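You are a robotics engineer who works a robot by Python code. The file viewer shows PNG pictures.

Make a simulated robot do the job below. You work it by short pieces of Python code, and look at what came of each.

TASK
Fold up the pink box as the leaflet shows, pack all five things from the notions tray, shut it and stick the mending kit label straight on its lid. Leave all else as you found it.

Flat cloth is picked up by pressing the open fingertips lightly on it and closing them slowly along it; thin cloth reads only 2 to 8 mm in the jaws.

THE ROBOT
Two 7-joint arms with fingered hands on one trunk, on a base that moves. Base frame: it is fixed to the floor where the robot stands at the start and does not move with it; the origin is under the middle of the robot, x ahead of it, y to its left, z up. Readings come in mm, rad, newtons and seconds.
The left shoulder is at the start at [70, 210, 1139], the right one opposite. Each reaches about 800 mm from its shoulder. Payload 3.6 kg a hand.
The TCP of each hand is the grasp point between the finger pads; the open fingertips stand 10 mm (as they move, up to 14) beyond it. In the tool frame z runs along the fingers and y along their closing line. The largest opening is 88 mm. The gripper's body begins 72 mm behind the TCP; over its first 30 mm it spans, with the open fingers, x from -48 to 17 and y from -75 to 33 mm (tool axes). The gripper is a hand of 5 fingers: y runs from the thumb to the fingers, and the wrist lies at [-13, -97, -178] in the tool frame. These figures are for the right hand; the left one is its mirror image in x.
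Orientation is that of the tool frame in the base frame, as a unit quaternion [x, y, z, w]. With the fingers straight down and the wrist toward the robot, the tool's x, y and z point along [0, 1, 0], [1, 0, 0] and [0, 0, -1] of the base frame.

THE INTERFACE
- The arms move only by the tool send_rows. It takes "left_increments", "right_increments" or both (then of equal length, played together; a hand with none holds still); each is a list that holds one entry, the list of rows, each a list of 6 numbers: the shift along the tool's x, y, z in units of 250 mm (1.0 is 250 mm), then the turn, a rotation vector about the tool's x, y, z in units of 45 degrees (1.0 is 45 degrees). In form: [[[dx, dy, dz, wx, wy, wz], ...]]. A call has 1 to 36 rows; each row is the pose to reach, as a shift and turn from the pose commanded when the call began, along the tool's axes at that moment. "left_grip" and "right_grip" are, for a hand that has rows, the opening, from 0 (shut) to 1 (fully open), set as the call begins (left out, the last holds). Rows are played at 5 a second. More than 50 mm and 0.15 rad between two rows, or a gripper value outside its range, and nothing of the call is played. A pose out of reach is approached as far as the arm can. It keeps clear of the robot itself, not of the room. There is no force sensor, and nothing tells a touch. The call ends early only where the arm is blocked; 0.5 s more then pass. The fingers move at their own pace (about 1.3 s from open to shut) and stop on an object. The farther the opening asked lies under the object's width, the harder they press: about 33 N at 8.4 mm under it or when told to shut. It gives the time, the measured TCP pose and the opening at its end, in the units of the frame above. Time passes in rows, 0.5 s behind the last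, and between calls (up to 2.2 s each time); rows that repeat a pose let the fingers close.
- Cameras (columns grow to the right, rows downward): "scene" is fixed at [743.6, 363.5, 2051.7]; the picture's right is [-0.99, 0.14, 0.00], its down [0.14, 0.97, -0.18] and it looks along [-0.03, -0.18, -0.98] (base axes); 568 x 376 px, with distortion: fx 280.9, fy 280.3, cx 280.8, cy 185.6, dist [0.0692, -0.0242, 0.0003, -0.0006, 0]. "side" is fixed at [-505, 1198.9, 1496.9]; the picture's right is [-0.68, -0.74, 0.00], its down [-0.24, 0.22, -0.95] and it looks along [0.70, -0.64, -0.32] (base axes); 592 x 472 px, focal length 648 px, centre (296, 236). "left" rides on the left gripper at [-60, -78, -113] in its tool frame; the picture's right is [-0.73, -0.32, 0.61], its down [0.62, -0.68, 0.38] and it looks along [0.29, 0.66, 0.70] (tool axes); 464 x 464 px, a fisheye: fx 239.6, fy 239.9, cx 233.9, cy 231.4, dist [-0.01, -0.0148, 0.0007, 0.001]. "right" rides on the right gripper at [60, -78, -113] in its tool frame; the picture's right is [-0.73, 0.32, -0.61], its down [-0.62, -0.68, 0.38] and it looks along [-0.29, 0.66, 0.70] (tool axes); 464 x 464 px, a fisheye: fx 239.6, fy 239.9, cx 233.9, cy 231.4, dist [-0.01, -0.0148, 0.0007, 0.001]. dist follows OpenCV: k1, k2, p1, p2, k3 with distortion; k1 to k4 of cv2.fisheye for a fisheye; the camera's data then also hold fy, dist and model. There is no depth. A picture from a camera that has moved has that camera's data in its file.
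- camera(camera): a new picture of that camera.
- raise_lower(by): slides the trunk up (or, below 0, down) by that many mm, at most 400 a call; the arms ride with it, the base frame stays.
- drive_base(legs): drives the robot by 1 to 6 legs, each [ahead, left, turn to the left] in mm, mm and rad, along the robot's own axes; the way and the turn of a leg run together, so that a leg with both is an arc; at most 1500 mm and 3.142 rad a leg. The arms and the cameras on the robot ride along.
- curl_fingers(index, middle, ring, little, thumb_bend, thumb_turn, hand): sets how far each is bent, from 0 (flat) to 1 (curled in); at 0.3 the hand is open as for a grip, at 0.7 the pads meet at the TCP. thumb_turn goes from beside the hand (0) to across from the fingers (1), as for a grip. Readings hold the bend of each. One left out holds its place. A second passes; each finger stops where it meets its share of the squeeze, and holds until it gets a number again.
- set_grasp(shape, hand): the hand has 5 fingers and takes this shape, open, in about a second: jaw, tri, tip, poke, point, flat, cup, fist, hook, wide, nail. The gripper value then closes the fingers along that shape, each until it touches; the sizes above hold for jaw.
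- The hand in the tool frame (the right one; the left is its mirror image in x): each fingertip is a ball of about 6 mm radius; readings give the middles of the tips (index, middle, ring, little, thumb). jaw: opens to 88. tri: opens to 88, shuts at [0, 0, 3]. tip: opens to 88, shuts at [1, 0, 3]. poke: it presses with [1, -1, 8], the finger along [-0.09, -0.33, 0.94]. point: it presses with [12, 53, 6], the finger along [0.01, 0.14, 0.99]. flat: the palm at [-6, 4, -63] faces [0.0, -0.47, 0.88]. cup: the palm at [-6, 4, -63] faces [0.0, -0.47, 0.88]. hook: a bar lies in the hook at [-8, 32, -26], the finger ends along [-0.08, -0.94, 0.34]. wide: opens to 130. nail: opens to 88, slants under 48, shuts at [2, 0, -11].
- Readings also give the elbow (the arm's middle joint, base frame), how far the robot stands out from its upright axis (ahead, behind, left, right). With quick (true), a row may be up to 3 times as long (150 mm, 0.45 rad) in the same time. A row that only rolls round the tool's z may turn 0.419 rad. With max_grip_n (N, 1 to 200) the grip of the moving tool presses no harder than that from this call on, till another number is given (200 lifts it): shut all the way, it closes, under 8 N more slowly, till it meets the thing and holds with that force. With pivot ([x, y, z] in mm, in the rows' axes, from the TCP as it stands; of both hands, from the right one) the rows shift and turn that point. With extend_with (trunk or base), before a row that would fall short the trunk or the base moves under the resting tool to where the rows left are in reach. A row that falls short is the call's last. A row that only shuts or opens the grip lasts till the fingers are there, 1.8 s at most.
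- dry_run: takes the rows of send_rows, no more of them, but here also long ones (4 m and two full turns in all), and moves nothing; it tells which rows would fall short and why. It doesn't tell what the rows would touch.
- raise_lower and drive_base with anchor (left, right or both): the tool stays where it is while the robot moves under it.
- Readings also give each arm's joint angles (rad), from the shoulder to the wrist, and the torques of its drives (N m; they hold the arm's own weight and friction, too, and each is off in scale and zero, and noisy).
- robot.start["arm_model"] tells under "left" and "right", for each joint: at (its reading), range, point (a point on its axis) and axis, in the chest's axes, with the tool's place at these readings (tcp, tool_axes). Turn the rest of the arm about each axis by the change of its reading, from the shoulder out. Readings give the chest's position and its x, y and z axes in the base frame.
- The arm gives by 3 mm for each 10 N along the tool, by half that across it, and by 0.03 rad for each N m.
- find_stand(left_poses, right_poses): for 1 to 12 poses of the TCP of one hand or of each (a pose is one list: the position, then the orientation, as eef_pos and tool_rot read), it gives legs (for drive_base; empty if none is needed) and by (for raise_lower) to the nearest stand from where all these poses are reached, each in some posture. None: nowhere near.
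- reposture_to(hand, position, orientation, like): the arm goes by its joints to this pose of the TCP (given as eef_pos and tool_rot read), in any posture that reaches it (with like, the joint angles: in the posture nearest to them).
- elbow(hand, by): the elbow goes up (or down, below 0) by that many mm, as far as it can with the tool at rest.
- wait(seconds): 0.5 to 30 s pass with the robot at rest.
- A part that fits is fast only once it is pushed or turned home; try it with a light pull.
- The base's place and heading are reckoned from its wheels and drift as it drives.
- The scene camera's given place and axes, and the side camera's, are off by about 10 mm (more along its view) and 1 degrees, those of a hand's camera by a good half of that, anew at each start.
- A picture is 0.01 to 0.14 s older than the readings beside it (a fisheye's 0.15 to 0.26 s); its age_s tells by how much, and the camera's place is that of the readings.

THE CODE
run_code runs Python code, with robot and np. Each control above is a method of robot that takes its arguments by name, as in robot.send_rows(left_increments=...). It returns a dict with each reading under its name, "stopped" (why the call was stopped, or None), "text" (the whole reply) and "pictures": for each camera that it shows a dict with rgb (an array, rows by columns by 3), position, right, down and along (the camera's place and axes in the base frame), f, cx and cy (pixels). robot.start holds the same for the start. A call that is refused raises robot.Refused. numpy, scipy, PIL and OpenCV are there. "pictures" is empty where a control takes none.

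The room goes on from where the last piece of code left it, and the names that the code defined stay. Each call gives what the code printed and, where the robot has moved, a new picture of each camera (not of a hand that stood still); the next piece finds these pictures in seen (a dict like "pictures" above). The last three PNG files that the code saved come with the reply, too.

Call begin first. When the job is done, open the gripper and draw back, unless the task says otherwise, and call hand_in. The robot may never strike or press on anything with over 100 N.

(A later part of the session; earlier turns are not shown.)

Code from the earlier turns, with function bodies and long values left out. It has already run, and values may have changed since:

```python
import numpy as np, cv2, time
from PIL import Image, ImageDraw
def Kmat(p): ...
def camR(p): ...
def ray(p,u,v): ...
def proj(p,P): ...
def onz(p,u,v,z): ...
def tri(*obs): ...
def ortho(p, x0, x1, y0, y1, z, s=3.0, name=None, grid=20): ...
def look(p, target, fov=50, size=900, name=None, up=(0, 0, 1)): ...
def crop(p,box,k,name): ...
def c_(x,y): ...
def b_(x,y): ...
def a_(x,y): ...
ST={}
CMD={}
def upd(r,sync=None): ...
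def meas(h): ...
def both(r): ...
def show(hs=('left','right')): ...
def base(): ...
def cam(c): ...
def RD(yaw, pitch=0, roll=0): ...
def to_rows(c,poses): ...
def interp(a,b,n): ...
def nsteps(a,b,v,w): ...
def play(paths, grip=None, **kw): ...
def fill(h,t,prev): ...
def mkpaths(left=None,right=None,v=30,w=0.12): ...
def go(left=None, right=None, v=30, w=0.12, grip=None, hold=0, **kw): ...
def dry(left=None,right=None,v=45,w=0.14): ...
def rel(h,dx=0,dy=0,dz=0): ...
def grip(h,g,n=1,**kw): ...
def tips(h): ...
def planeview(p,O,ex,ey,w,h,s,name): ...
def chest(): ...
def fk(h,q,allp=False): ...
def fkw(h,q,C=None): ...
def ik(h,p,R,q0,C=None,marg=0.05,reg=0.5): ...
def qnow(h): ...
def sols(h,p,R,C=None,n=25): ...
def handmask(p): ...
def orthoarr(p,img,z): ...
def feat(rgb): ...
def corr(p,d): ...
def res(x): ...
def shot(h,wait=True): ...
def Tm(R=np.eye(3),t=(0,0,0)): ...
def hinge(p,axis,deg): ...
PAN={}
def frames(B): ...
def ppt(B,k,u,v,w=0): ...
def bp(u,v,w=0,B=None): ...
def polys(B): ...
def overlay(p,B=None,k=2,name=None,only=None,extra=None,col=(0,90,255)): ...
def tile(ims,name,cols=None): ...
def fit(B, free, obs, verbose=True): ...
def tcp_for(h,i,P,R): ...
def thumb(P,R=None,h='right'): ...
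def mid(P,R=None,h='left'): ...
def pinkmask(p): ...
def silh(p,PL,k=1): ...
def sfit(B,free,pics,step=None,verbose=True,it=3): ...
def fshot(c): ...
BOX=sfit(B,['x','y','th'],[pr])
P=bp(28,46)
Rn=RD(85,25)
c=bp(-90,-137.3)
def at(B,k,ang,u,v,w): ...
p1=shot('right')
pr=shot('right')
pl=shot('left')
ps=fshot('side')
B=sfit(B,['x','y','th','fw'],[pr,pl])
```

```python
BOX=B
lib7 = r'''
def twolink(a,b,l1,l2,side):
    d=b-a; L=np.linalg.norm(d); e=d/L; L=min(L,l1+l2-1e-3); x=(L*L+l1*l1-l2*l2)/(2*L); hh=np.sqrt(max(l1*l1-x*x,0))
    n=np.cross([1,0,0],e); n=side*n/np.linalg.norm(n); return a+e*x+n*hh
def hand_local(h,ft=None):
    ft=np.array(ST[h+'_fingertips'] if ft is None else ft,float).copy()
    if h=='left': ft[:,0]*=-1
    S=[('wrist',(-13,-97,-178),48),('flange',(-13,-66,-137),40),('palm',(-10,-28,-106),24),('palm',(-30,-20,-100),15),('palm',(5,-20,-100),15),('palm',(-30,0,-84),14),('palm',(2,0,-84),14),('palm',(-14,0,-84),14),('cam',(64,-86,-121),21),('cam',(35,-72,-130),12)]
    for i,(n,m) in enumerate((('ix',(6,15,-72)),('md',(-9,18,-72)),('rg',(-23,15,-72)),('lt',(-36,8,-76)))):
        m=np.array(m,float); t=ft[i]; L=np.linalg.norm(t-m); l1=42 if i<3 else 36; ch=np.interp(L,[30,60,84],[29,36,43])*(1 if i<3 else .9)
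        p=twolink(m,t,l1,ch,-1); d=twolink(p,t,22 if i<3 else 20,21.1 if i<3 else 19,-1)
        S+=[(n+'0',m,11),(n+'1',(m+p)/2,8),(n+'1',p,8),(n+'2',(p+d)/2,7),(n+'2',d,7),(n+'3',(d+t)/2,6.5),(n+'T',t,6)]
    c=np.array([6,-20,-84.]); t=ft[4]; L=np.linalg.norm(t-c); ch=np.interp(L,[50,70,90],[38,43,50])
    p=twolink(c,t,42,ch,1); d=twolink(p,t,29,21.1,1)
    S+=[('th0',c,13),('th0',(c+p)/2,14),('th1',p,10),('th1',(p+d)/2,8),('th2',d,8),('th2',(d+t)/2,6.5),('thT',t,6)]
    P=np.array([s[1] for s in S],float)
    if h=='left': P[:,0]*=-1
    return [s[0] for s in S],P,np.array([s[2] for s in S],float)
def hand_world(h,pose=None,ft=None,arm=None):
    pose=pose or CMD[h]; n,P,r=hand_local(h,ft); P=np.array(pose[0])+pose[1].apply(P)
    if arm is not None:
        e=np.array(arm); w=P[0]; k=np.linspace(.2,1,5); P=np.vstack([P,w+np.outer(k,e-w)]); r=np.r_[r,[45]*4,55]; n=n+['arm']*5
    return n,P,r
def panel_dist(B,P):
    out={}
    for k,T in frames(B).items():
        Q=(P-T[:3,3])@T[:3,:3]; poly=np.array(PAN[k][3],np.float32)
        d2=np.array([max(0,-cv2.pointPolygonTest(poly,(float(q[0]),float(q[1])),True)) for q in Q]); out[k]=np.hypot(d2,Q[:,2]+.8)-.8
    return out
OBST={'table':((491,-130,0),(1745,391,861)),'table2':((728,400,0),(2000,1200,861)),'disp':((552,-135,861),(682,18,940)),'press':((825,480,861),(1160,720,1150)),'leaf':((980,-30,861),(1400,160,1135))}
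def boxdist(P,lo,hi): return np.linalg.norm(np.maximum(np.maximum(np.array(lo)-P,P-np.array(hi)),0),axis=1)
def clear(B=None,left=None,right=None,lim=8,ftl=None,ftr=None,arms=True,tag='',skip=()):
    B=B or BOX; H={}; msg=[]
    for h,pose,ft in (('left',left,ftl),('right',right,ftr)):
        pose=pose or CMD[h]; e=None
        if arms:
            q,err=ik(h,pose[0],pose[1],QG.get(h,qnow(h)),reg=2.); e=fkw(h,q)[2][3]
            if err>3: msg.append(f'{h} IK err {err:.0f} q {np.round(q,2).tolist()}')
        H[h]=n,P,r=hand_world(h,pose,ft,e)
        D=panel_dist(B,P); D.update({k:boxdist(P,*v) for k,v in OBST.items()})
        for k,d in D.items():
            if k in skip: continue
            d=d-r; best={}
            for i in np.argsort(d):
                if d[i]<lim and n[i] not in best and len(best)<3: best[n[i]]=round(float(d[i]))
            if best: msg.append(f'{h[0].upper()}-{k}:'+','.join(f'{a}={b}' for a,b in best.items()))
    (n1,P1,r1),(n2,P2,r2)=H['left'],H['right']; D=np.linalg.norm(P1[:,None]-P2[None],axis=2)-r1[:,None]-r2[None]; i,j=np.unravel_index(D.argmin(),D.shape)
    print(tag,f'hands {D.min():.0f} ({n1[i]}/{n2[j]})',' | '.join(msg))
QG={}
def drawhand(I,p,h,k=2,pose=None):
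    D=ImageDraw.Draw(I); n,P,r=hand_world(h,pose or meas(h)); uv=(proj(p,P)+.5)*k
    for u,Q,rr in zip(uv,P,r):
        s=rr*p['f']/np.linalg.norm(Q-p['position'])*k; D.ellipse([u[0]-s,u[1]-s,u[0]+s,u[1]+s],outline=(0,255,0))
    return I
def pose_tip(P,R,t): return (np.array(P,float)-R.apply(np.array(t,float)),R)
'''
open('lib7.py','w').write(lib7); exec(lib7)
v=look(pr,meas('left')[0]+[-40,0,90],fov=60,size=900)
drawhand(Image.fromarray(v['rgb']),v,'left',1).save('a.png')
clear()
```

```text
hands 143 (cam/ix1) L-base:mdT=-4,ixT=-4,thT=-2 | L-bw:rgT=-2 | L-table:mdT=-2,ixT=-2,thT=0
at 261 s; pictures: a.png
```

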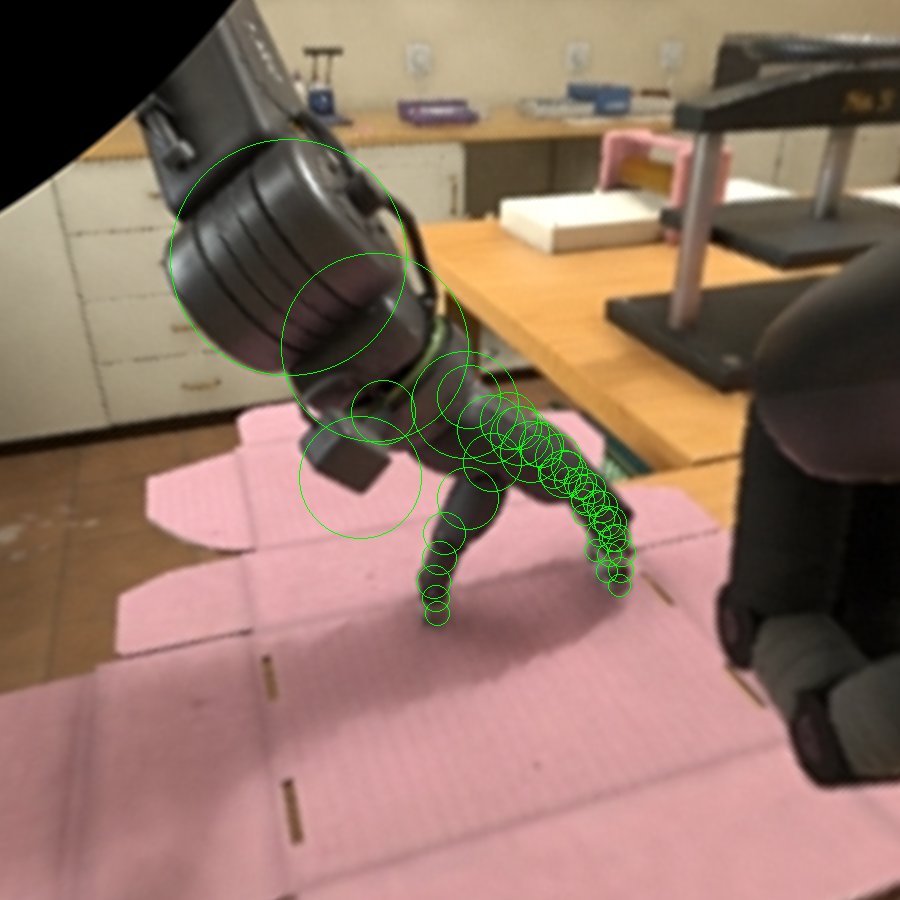

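```python
go(left=[rel('left',0,0,45)],v=12)
upd(robot.set_grasp(shape='poke',hand='left')); upd(robot.wait(seconds=0.5)); print(ST['left_fingertips'])
POKE={'left':np.array(ST['left_fingertips'][0])}
def pin(h,u,v,R,dz=0,B=None): return pose_tip(bp(u,v,6+dz,B),R,POKE[h])
Rl=RD(-65,15)
for a in (0,30,55): clear(dict(BOX,fw=a),left=pin('left',0,2,Rl),right=thumb(at(BOX,'fw',a,-82,-127,-8.5),Rn),tag=a)
go(left=[pin('left',0,2,Rl,45),pin('left',0,2,Rl,8)],v=20)
for dz in (2,-2,-6):
    go(left=[pin('left',0,2,Rl,dz)],v=4); print(dz,meas('left')[0]-CMD['left'][0],tips('left')[0],ST['left_fingertips'][0],ST['left_joint torques'])
```

```text
[[-2.6, 0.2, 3.1], [7.5, -2.8, -38.9], [20.8, -5.7, -47.2], [30.4, -7.3, -52.7], [-5.0, -2.1, -33.9]]
0 hands 88 (ix1/rg1) L-base:ixT=0,ix3=8 | L-table:ixT=2 | R-fw:th2=-1,thT=1,ix2=6
30 hands 85 (ix1/rg1) L-base:ixT=0,ix3=8 | L-table:ixT=2 | R-fw:thT=1,th2=4
55 hands 77 (ix0/rg1) L-base:ixT=0,ix3=8 | L-table:ixT=2 | R-fw:thT=1
2 [ 0.2 -0.5 -0.2] [549.2 251.7 871.3] [-1.4, 0.7, 2.7] [13.51, 0.21, 5.83, -0.04, -0.12, 0.1, 0.06]
-2 [-0.4  2.7  0.6] [548.6 254.9 868.1] [-1.4, 0.7, 2.7] [12.04, 0.53, 4.76, 0.51, -0.11, -0.05, 0.06]
-6 [-0.6  2.2  4.5] [548.4 254.3 868. ] [-1.4, 0.7, 2.7] [8.37, 0.54, 0.77, -0.31, -0.1, -0.81, -0.05]
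at 271 s; pictures: scene, left, side
```

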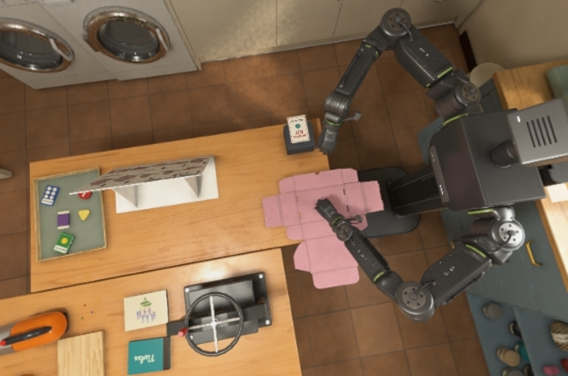

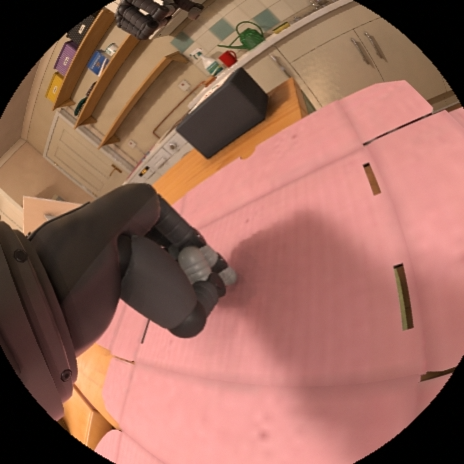

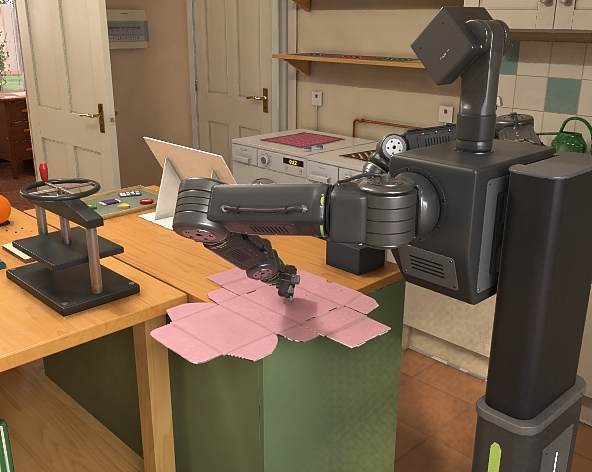

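```python
go(left=[pin('left',0,2,Rl,-7.5)],v=4)
c=bp(-84,-137.3)
go(right=[thumb([c[0]-5,c[1]-28,940],Rn),thumb([c[0],c[1]-20,855],Rn)],v=22)
go(right=[thumb(at(BOX,'fw',a,-84,-127,-8.5),Rn) for a in range(0,66,5)],v=8); show()
pl=shot('left'); ps=fshot('side'); B1=sfit(dict(BOX,fw=62),['x','y','th','fw','rx'],[pl,ps])
go(right=[thumb(at(BOX,'fw',a,-84,-127,-8.5),Rn) for a in range(60,19,-10)]+[thumb(at(BOX,'fw',20,-84,-160,-8),Rn)],v=8)
go(right=[rel('right',0,-10,60),([500,60,1020],RD(70,0))],v=20)
pr=shot('right'); pl2=shot('left'); B=sfit(dict(BOX,fw=35),['x','y','th','fw'],[pr,pl2])
tile([overlay(pl,B1),overlay(pr,B)],'a.png',2)
```

```text
left pos [550.9 254.4 870.6] err [1.2 0.4 6.2] rot err deg [-0.3 -0.2  0.3] w 0.0 q [1.55, 0.61, -2.19, 1.77, 0.4, -0.08, 1.06] elb [396.6, 599.9, 1186.3]
right pos [466.8 179.8 914.3] err [-0.9 -0.1 -0.6] rot err deg [ 0.1  0.2 -0.5] w 22.1 q [1.26, 0.96, -1.78, 1.98, 2.31, -0.37, -1.25] elb [318.9, -214.8, 1142.9]
{'x': 544.0, 'y': 255.2, 'th': -2.2, 'fw': 52.6, 'rx': 0.0} cost 33065 28672
{'x': 544.0, 'y': 255.2, 'th': -2.4, 'fw': 28.8} cost 12581 8190
at 287 s; pictures: scene, right, side, a.png
```

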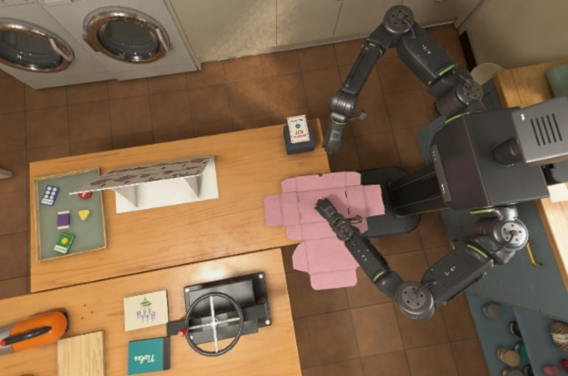

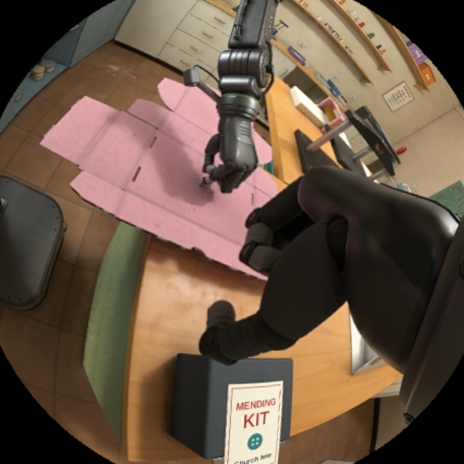

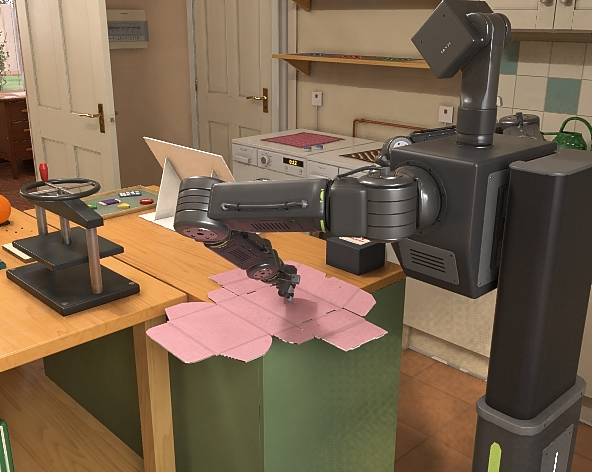

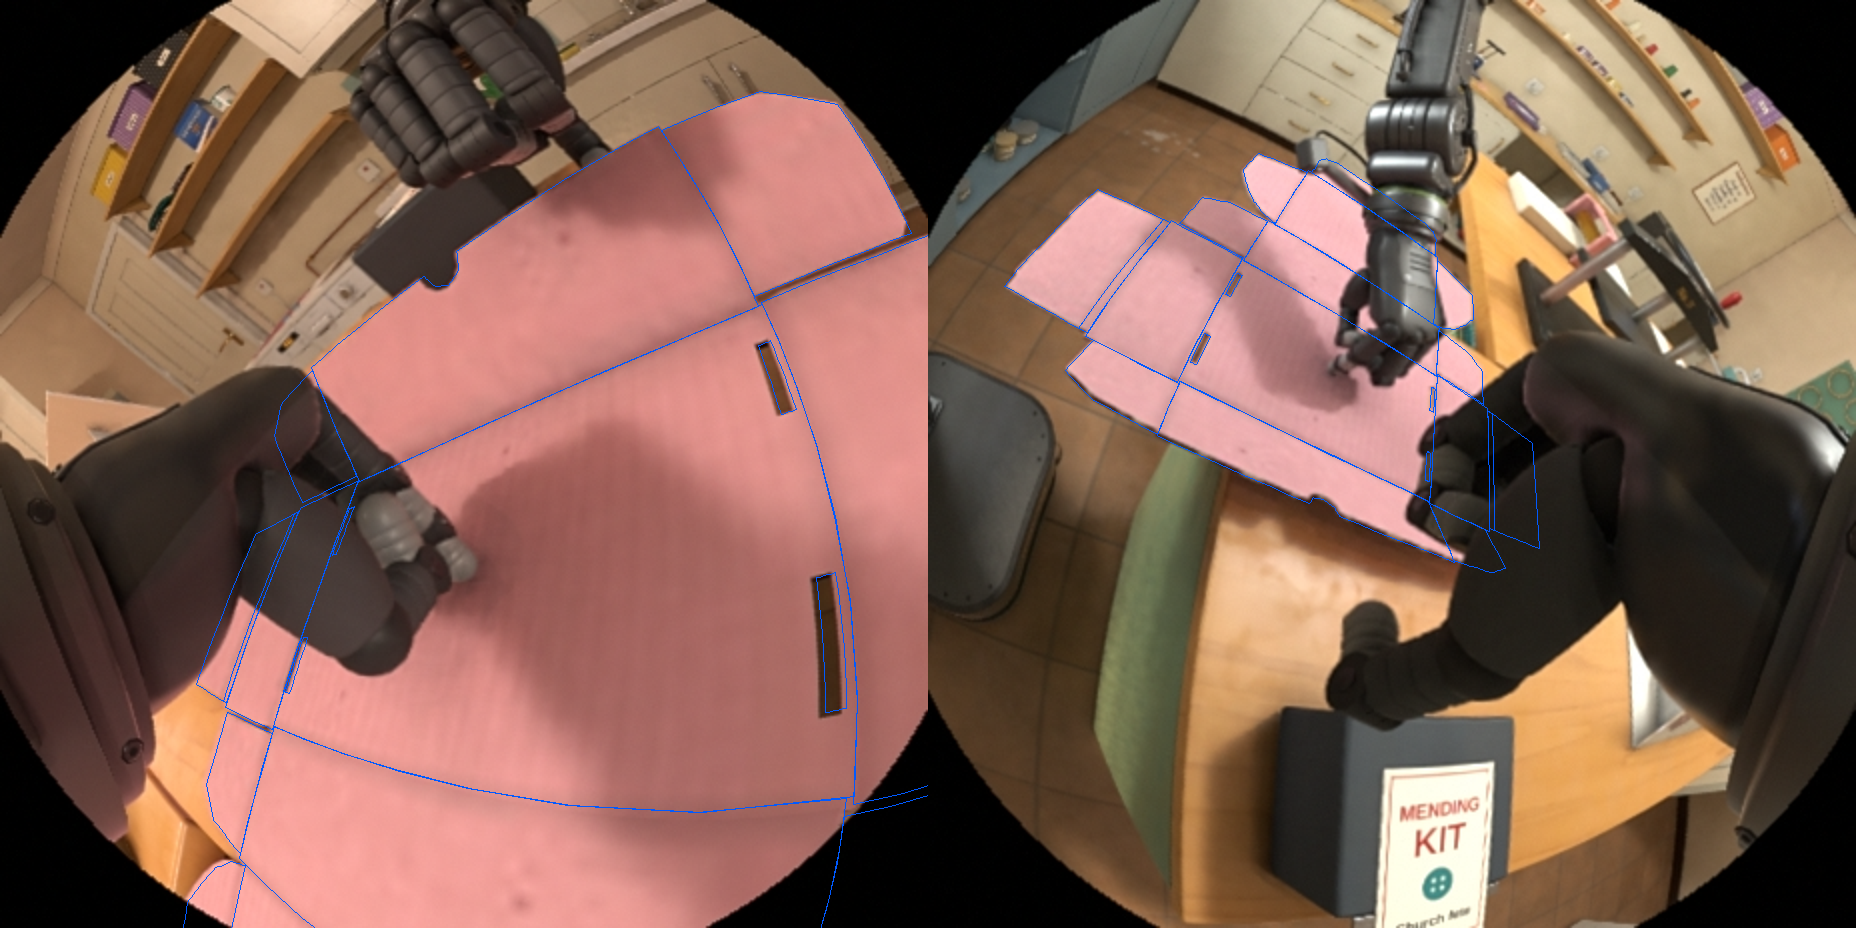

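```python
BOX=B
POKE['right']=POKE['left']*[-1,1,1]
FT={}
FT['poke','left']=np.array(ST['left_fingertips']); FT['poke','right']=FT['poke','left']*[-1,1,1]
FT['flat','right']=np.array([[9.8, 81.0, -20.1], [-9.0, 88.6, -16.1], [-26.3, 80.1, -18.0], [-46.1, 61.9, -28.2], [34.0, 47.5, -40.5]]); FT['flat','left']=FT['flat','right']*[-1,1,1]
park=(np.array([500,600,1100.]),RD(-30,0))
for yaw,pitch,roll,v in ((90,0,0,-5),(70,5,0,-5),(60,10,0,0),(45,0,-15,0),(45,0,15,0),(30,0,20,0),(20,10,25,0)):
    for bw in (90,118):
        clear(dict(BOX,fw=92,bw=bw),left=park,right=pin('right',10,v,RD(yaw,pitch,roll)),ftr=FT['poke','right'],tag=(yaw,pitch,roll,v,bw),skip=('base','table'),lim=12)
Rs=RD(88,0)
for a in (25,60,90,118):
    clear(dict(BOX,fw=a),right=pose_tip(at(BOX,'fw',a,2,-120,-8),Rs,FT['flat','right'][1]),ftr=FT['flat','right'],tag=a,lim=12)
```

```text
(90, 0, 0, -5, 90) hands 350 (ix2/md0) R-fw:th1=11
(90, 0, 0, -5, 118) hands 350 (ix2/md0) R-fw:th1=11 | R-bw:md1=9 | R-lid:md0=-1,rg0=1,ix0=2
(70, 5, 0, -5, 90) hands 355 (ix2/ix0) R-fw:th1=10
(70, 5, 0, -5, 118) hands 355 (ix2/ix0) R-fw:th1=10 | R-lid:ix0=7,md0=8
(60, 10, 0, 0, 90) hands 356 (ix2/ix0) 
(60, 10, 0, 0, 118) hands 356 (ix2/ix0) R-lid:ix0=8,md0=11
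(45, 0, -15, 0, 90) hands 333 (ix1/wrist) 
(45, 0, -15, 0, 118) hands 333 (ix1/wrist) R-bw:ix1=4,ix0=6,md1=8 | R-lid:wrist=-25,flange=-18,ix0=-11 | R-tuck:wrist=-31,flange=-5 | R-dN:wrist=-16,cam=-11,flange=11
(45, 0, 15, 0, 90) hands 364 (ix2/ix0) 
(45, 0, 15, 0, 118) hands 364 (ix2/ix0) R-lid:ix0=12
(30, 0, 20, 0, 90) hands 354 (ix2/cam) R-fw:palm=2,lt0=5
(30, 0, 20, 0, 118) hands 354 (ix2/cam) R-fw:palm=2,lt0=5 | R-lid:cam=1
(20, 10, 25, 0, 90) hands 365 (ix2/cam) R-fw:palm=-14,lt0=-9,lt1=6
(20, 10, 25, 0, 118) hands 365 (ix2/cam) R-fw:palm=-14,lt0=-9,lt1=6
25 hands 93 (ix1/mdT) L-base:ixT=-4,ix3=2,ix2=7 | L-table:ixT=-2,ix3=4,ix2=9 | R-fw:ix3=-5,rg3=-2,md3=-1 | R-table:mdT=11 | R-disp:palm=7
60 hands 73 (ix1/mdT) L-base:ixT=-4,ix3=2,ix2=7 | L-table:ixT=-2,ix3=4,ix2=9 | R-fw:mdT=0,ixT=5,md3=5
90 hands 50 (ix1/mdT) L-base:ixT=-4,ix3=2,ix2=7 | L-table:ixT=-2,ix3=4,ix2=9 | R-fw:mdT=0,ixT=8,rgT=9
118 hands 26 (ix1/mdT) L-base:ixT=-4,ix3=2,ix2=7 | L-table:ixT=-2,ix3=4,ix2=9 | R-fw:mdT=0,rgT=9,ixT=9
at 287 s; pictures: none, as the robot has not moved
```

```python
upd(robot.set_grasp(shape='flat',hand='right')); upd(robot.wait(seconds=1)); print(ST['right_fingertips'])
Rs=RD(86,-3); tm=FT['flat','right'][1]
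def fwp(a,r=54,w=-8,u=-5): return pose_tip(at(BOX,'fw',a,u,-68-r,w),Rs,tm)
s0=pose_tip(bp(-5,-142,30),Rs,tm)
clear(BOX,right=s0,lim=15); clear(BOX,right=fwp(38,58),lim=15)
go(right=[(s0[0]+[0,0,90],Rs),s0],v=18); show(['right'])
go(right=[fwp(36,60),fwp(45,56)]+[fwp(a) for a in range(55,121,5)],v=7,hold=2); show()
pl=shot('left'); pr=shot('right');ps=fshot('side'); B1=sfit(dict(BOX,fw=115),['x','y','th','fw'],[pl,pr,ps])
go(right=[fwp(a) for a in range(110,69,-10)],v=8)
go(right=[rel('right',0,-20,50),([520,100,1020],RD(70,0))],v=20)
pr2=shot('right'); pl2=shot('left'); B=sfit(dict(B1,fw=92),['x','y','th','fw'],[pr2,pl2])
tile([overlay(pl,B1),overlay(pr,B1),overlay(pl2,B),overlay(pr2,B)],'a.png',2)
```

```text
[[10.2, 80.6, -20.9], [-9.5, 88.8, -16.2], [-27.5, 82.1, -20.5], [-46.2, 64.1, -29.7], [34.5, 47.0, -40.1]]
 hands 115 (ix1/mdT) L-base:ixT=-5,ix3=1,ix2=7 | L-table:ixT=-3,ix3=3,ix2=9 | R-fw:mdT=7,rgT=13,ixT=13 | R-disp:lt0=13,palm=13
 hands 92 (ix1/mdT) L-base:ixT=-5,ix3=1,ix2=7 | L-table:ixT=-3,ix3=3,ix2=9 | R-fw:mdT=-4,rgT=-4,ixT=-4
right pos [518.6  25.8 884.1] err [0.8 0.7 2.5] rot err deg [-0.1  0.  -0.2] w 0.0 q [1.36, 1.02, -1.8, 1.73, 1.93, -0.8, -1.05] elb [308.0, -225.6, 1181.1]
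left pos [548.5 254.6 869.5] err [-1.2  0.6  5.1] rot err deg [ 0.  -0.   0.3] w 0.0 q [1.5, 0.6, -2.18, 1.74, 0.38, -0.08, 1.05] elb [391.4, 598.2, 1188.5]
right pos [521.8 119.8 902.7] err [0.  0.8 0.4] rot err deg [ 0.1 -0.  -0.4] w 80.4 q [1.42, 0.83, -1.82, 1.79, 1.79, -0.74, -0.72] elb [359.0, -185.1, 1181.6]
{'x': 545.3, 'y': 259.3, 'th': -2.6, 'fw': 115.9} cost 33731 31153
{'x': 545.7, 'y': 259.3, 'th': -2.7, 'fw': 89.8} cost 14072 13845
at 304 s; pictures: scene, right, side, a.png
```

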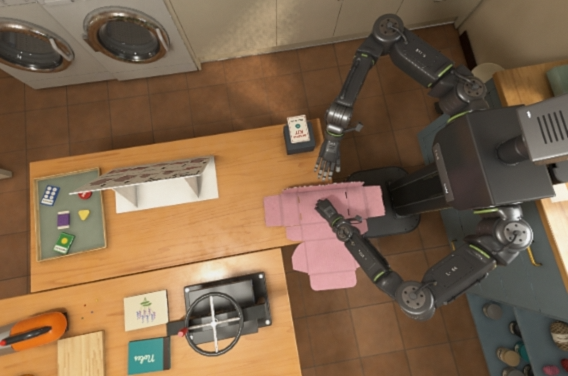

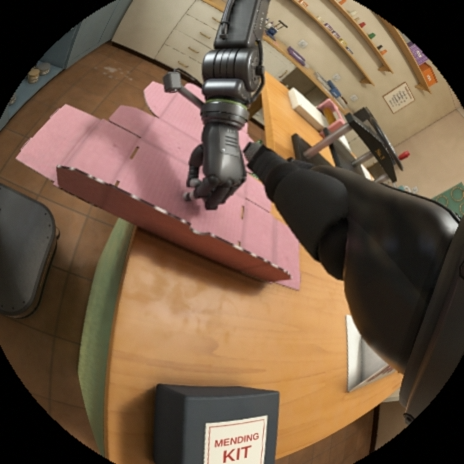

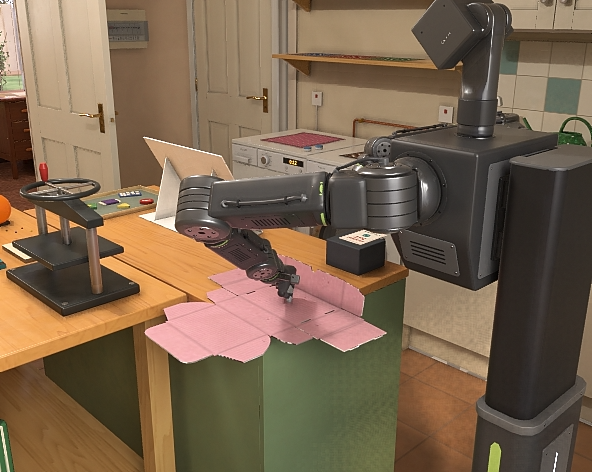

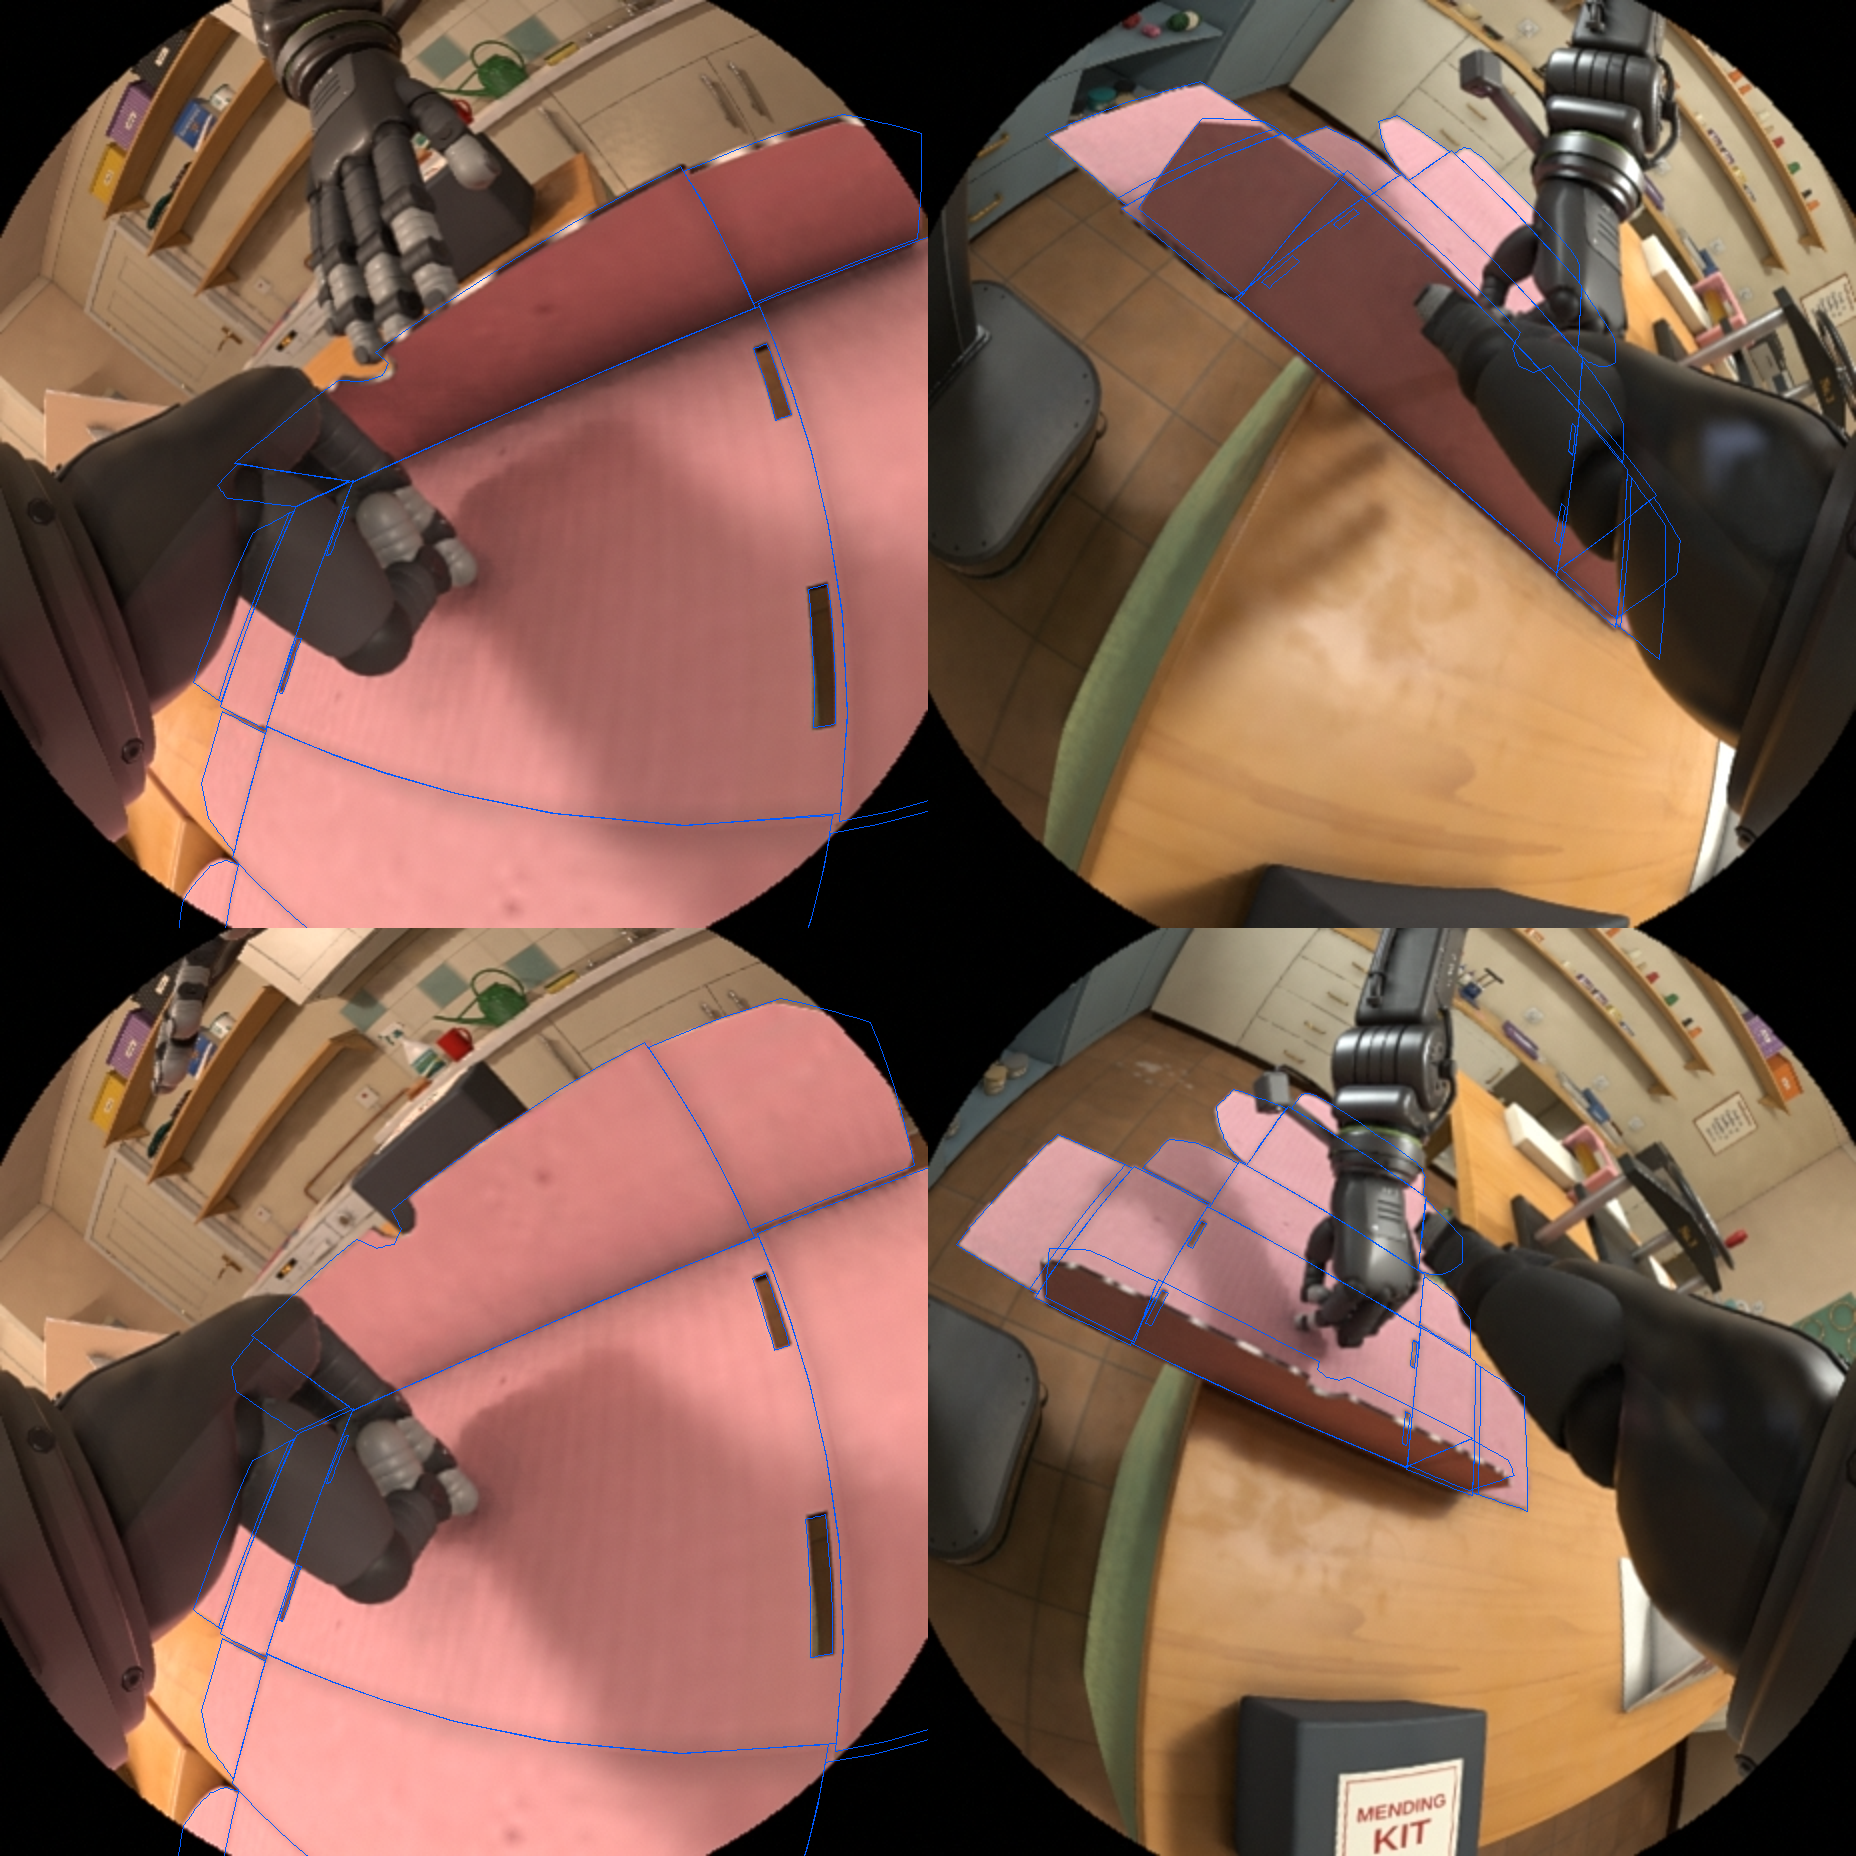

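```python
B=fit(B,['fw'],[(pr2,56.5,167,'fw',-169.3,-119),(pl2,202,151.5,'fw',0,-127),(pl2,322,57,'fw',-104.5,-137.3)])
tile([overlay(pl2,B),overlay(pr2,B)],'a.png',2)
```

```text
{'fw': 80.1} res [-0.5 -1.2 -0.2 -0.9 -1.8 -2.6]
at 304 s; pictures: a.png
```

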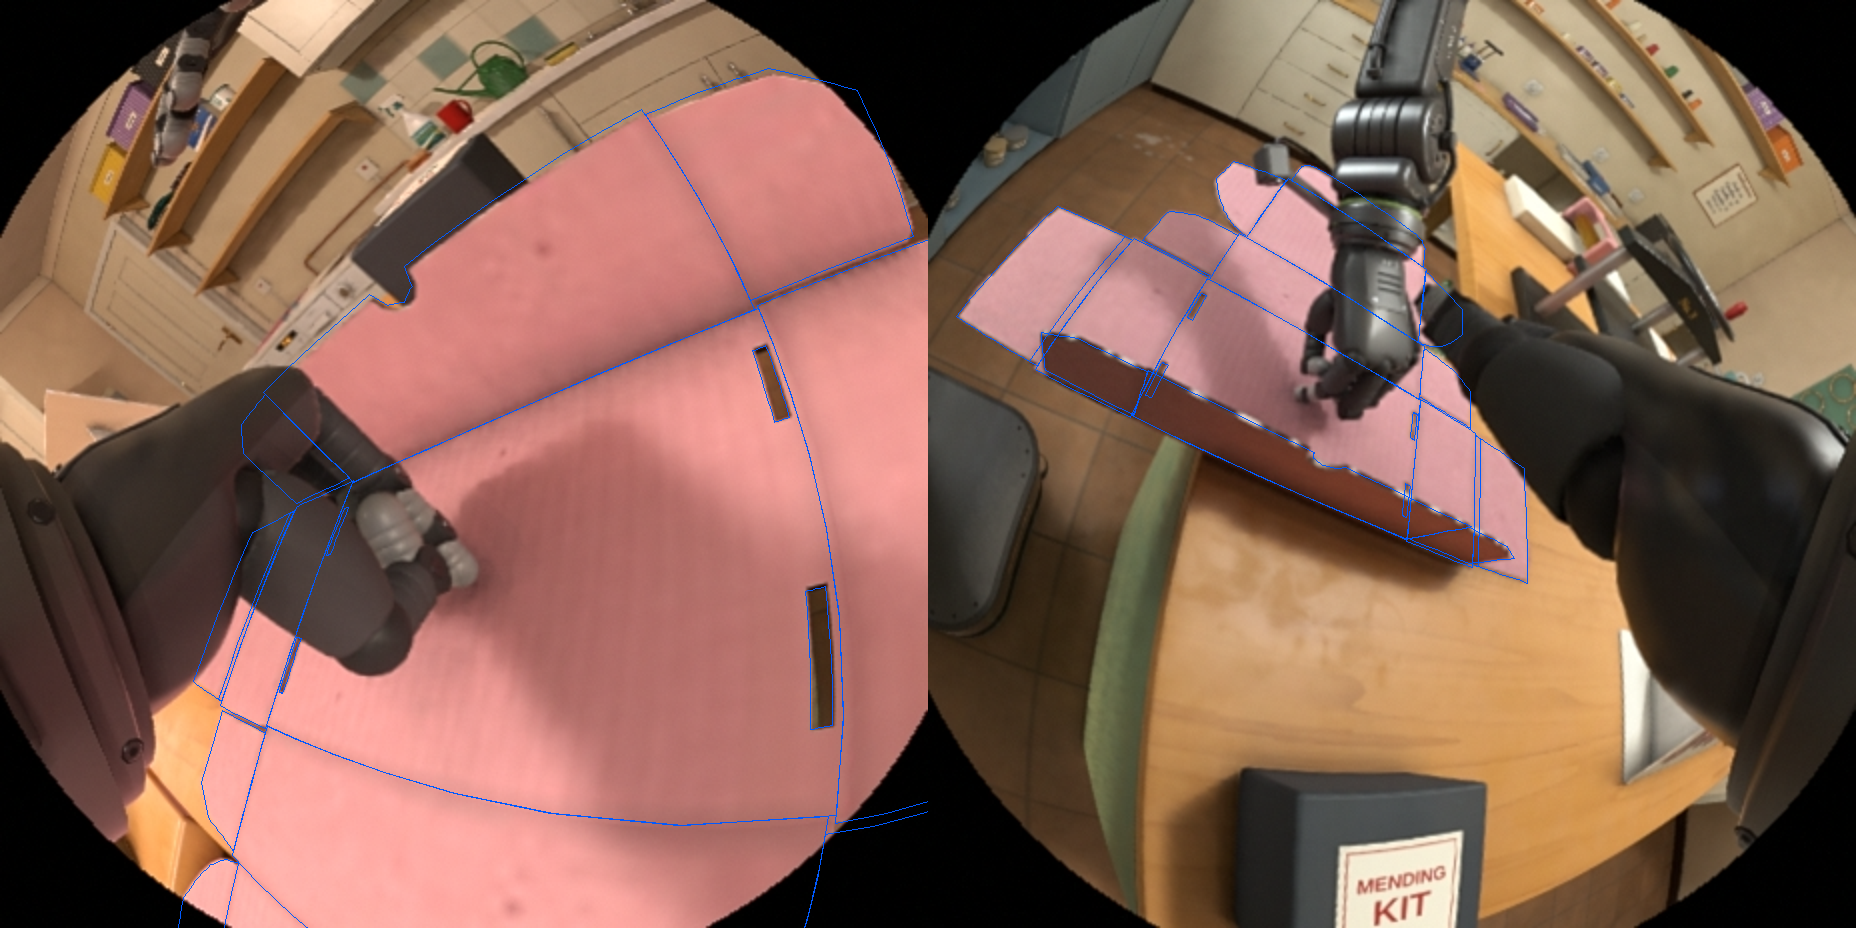

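```python
BOX=B
go(left=[rel('left',0,0,18)],v=8); go(left=[pin('left',0,18,Rl,10)],v=10); go(left=[pin('left',0,18,Rl,-7.5)],v=5)
clear(dict(BOX,fw=133),right=fwp(133,52),lim=10)
go(right=[(fwp(68)[0]+[0,0,60],Rs),fwp(68)],v=18)
go(right=[fwp(a,52) for a in range(80,137,5)],v=7,hold=3); show()
pl=shot('left'); pr=shot('right'); B1=sfit(dict(BOX,fw=131),['x','y','th'],[pl,pr])
go(right=[fwp(a) for a in range(120,69,-10)],v=8)
go(right=[rel('right',0,-20,50),([520,100,1020],RD(70,0))],v=20)
pr2=shot('right'); pl2=shot('left'); B=sfit(dict(B1,fw=91),['x','y','th'],[pr2,pl2])
tile([overlay(pl,B1),overlay(pr,B1),overlay(pl2,B),overlay(pr2,B)],'a.png',2)
```

```text
hands 33 (ix1/mdT) L-base:ixT=-6,ix3=0,ix2=8 | L-table:ixT=-6,ix3=2,ix2=10 | R-fw:mdT=-1,rgT=8,ixT=9
left pos [547.8 279.9 871.1] err [-0.7  0.6  6.7] rot err deg [-0.3 -0.2  0.2] w 0.0 q [1.48, 0.66, -2.18, 1.74, 0.36, -0.03, 1.01] elb [382.6, 611.3, 1195.9]
right pos [523.7 133.1 893.9] err [-0.1 -1.1 -0.1] rot err deg [ 0.1 -0.1 -0. ] w 80.4 q [1.35, 0.78, -1.78, 1.74, 1.74, -0.74, -0.7] elb [363.4, -173.7, 1178.5]
{'x': 546.8, 'y': 256.3, 'th': -2.6} cost 11558 10732
{'x': 545.3, 'y': 258.0, 'th': -2.8} cost 17447 16743
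at 320 s; pictures: scene, left, side, a.png
```

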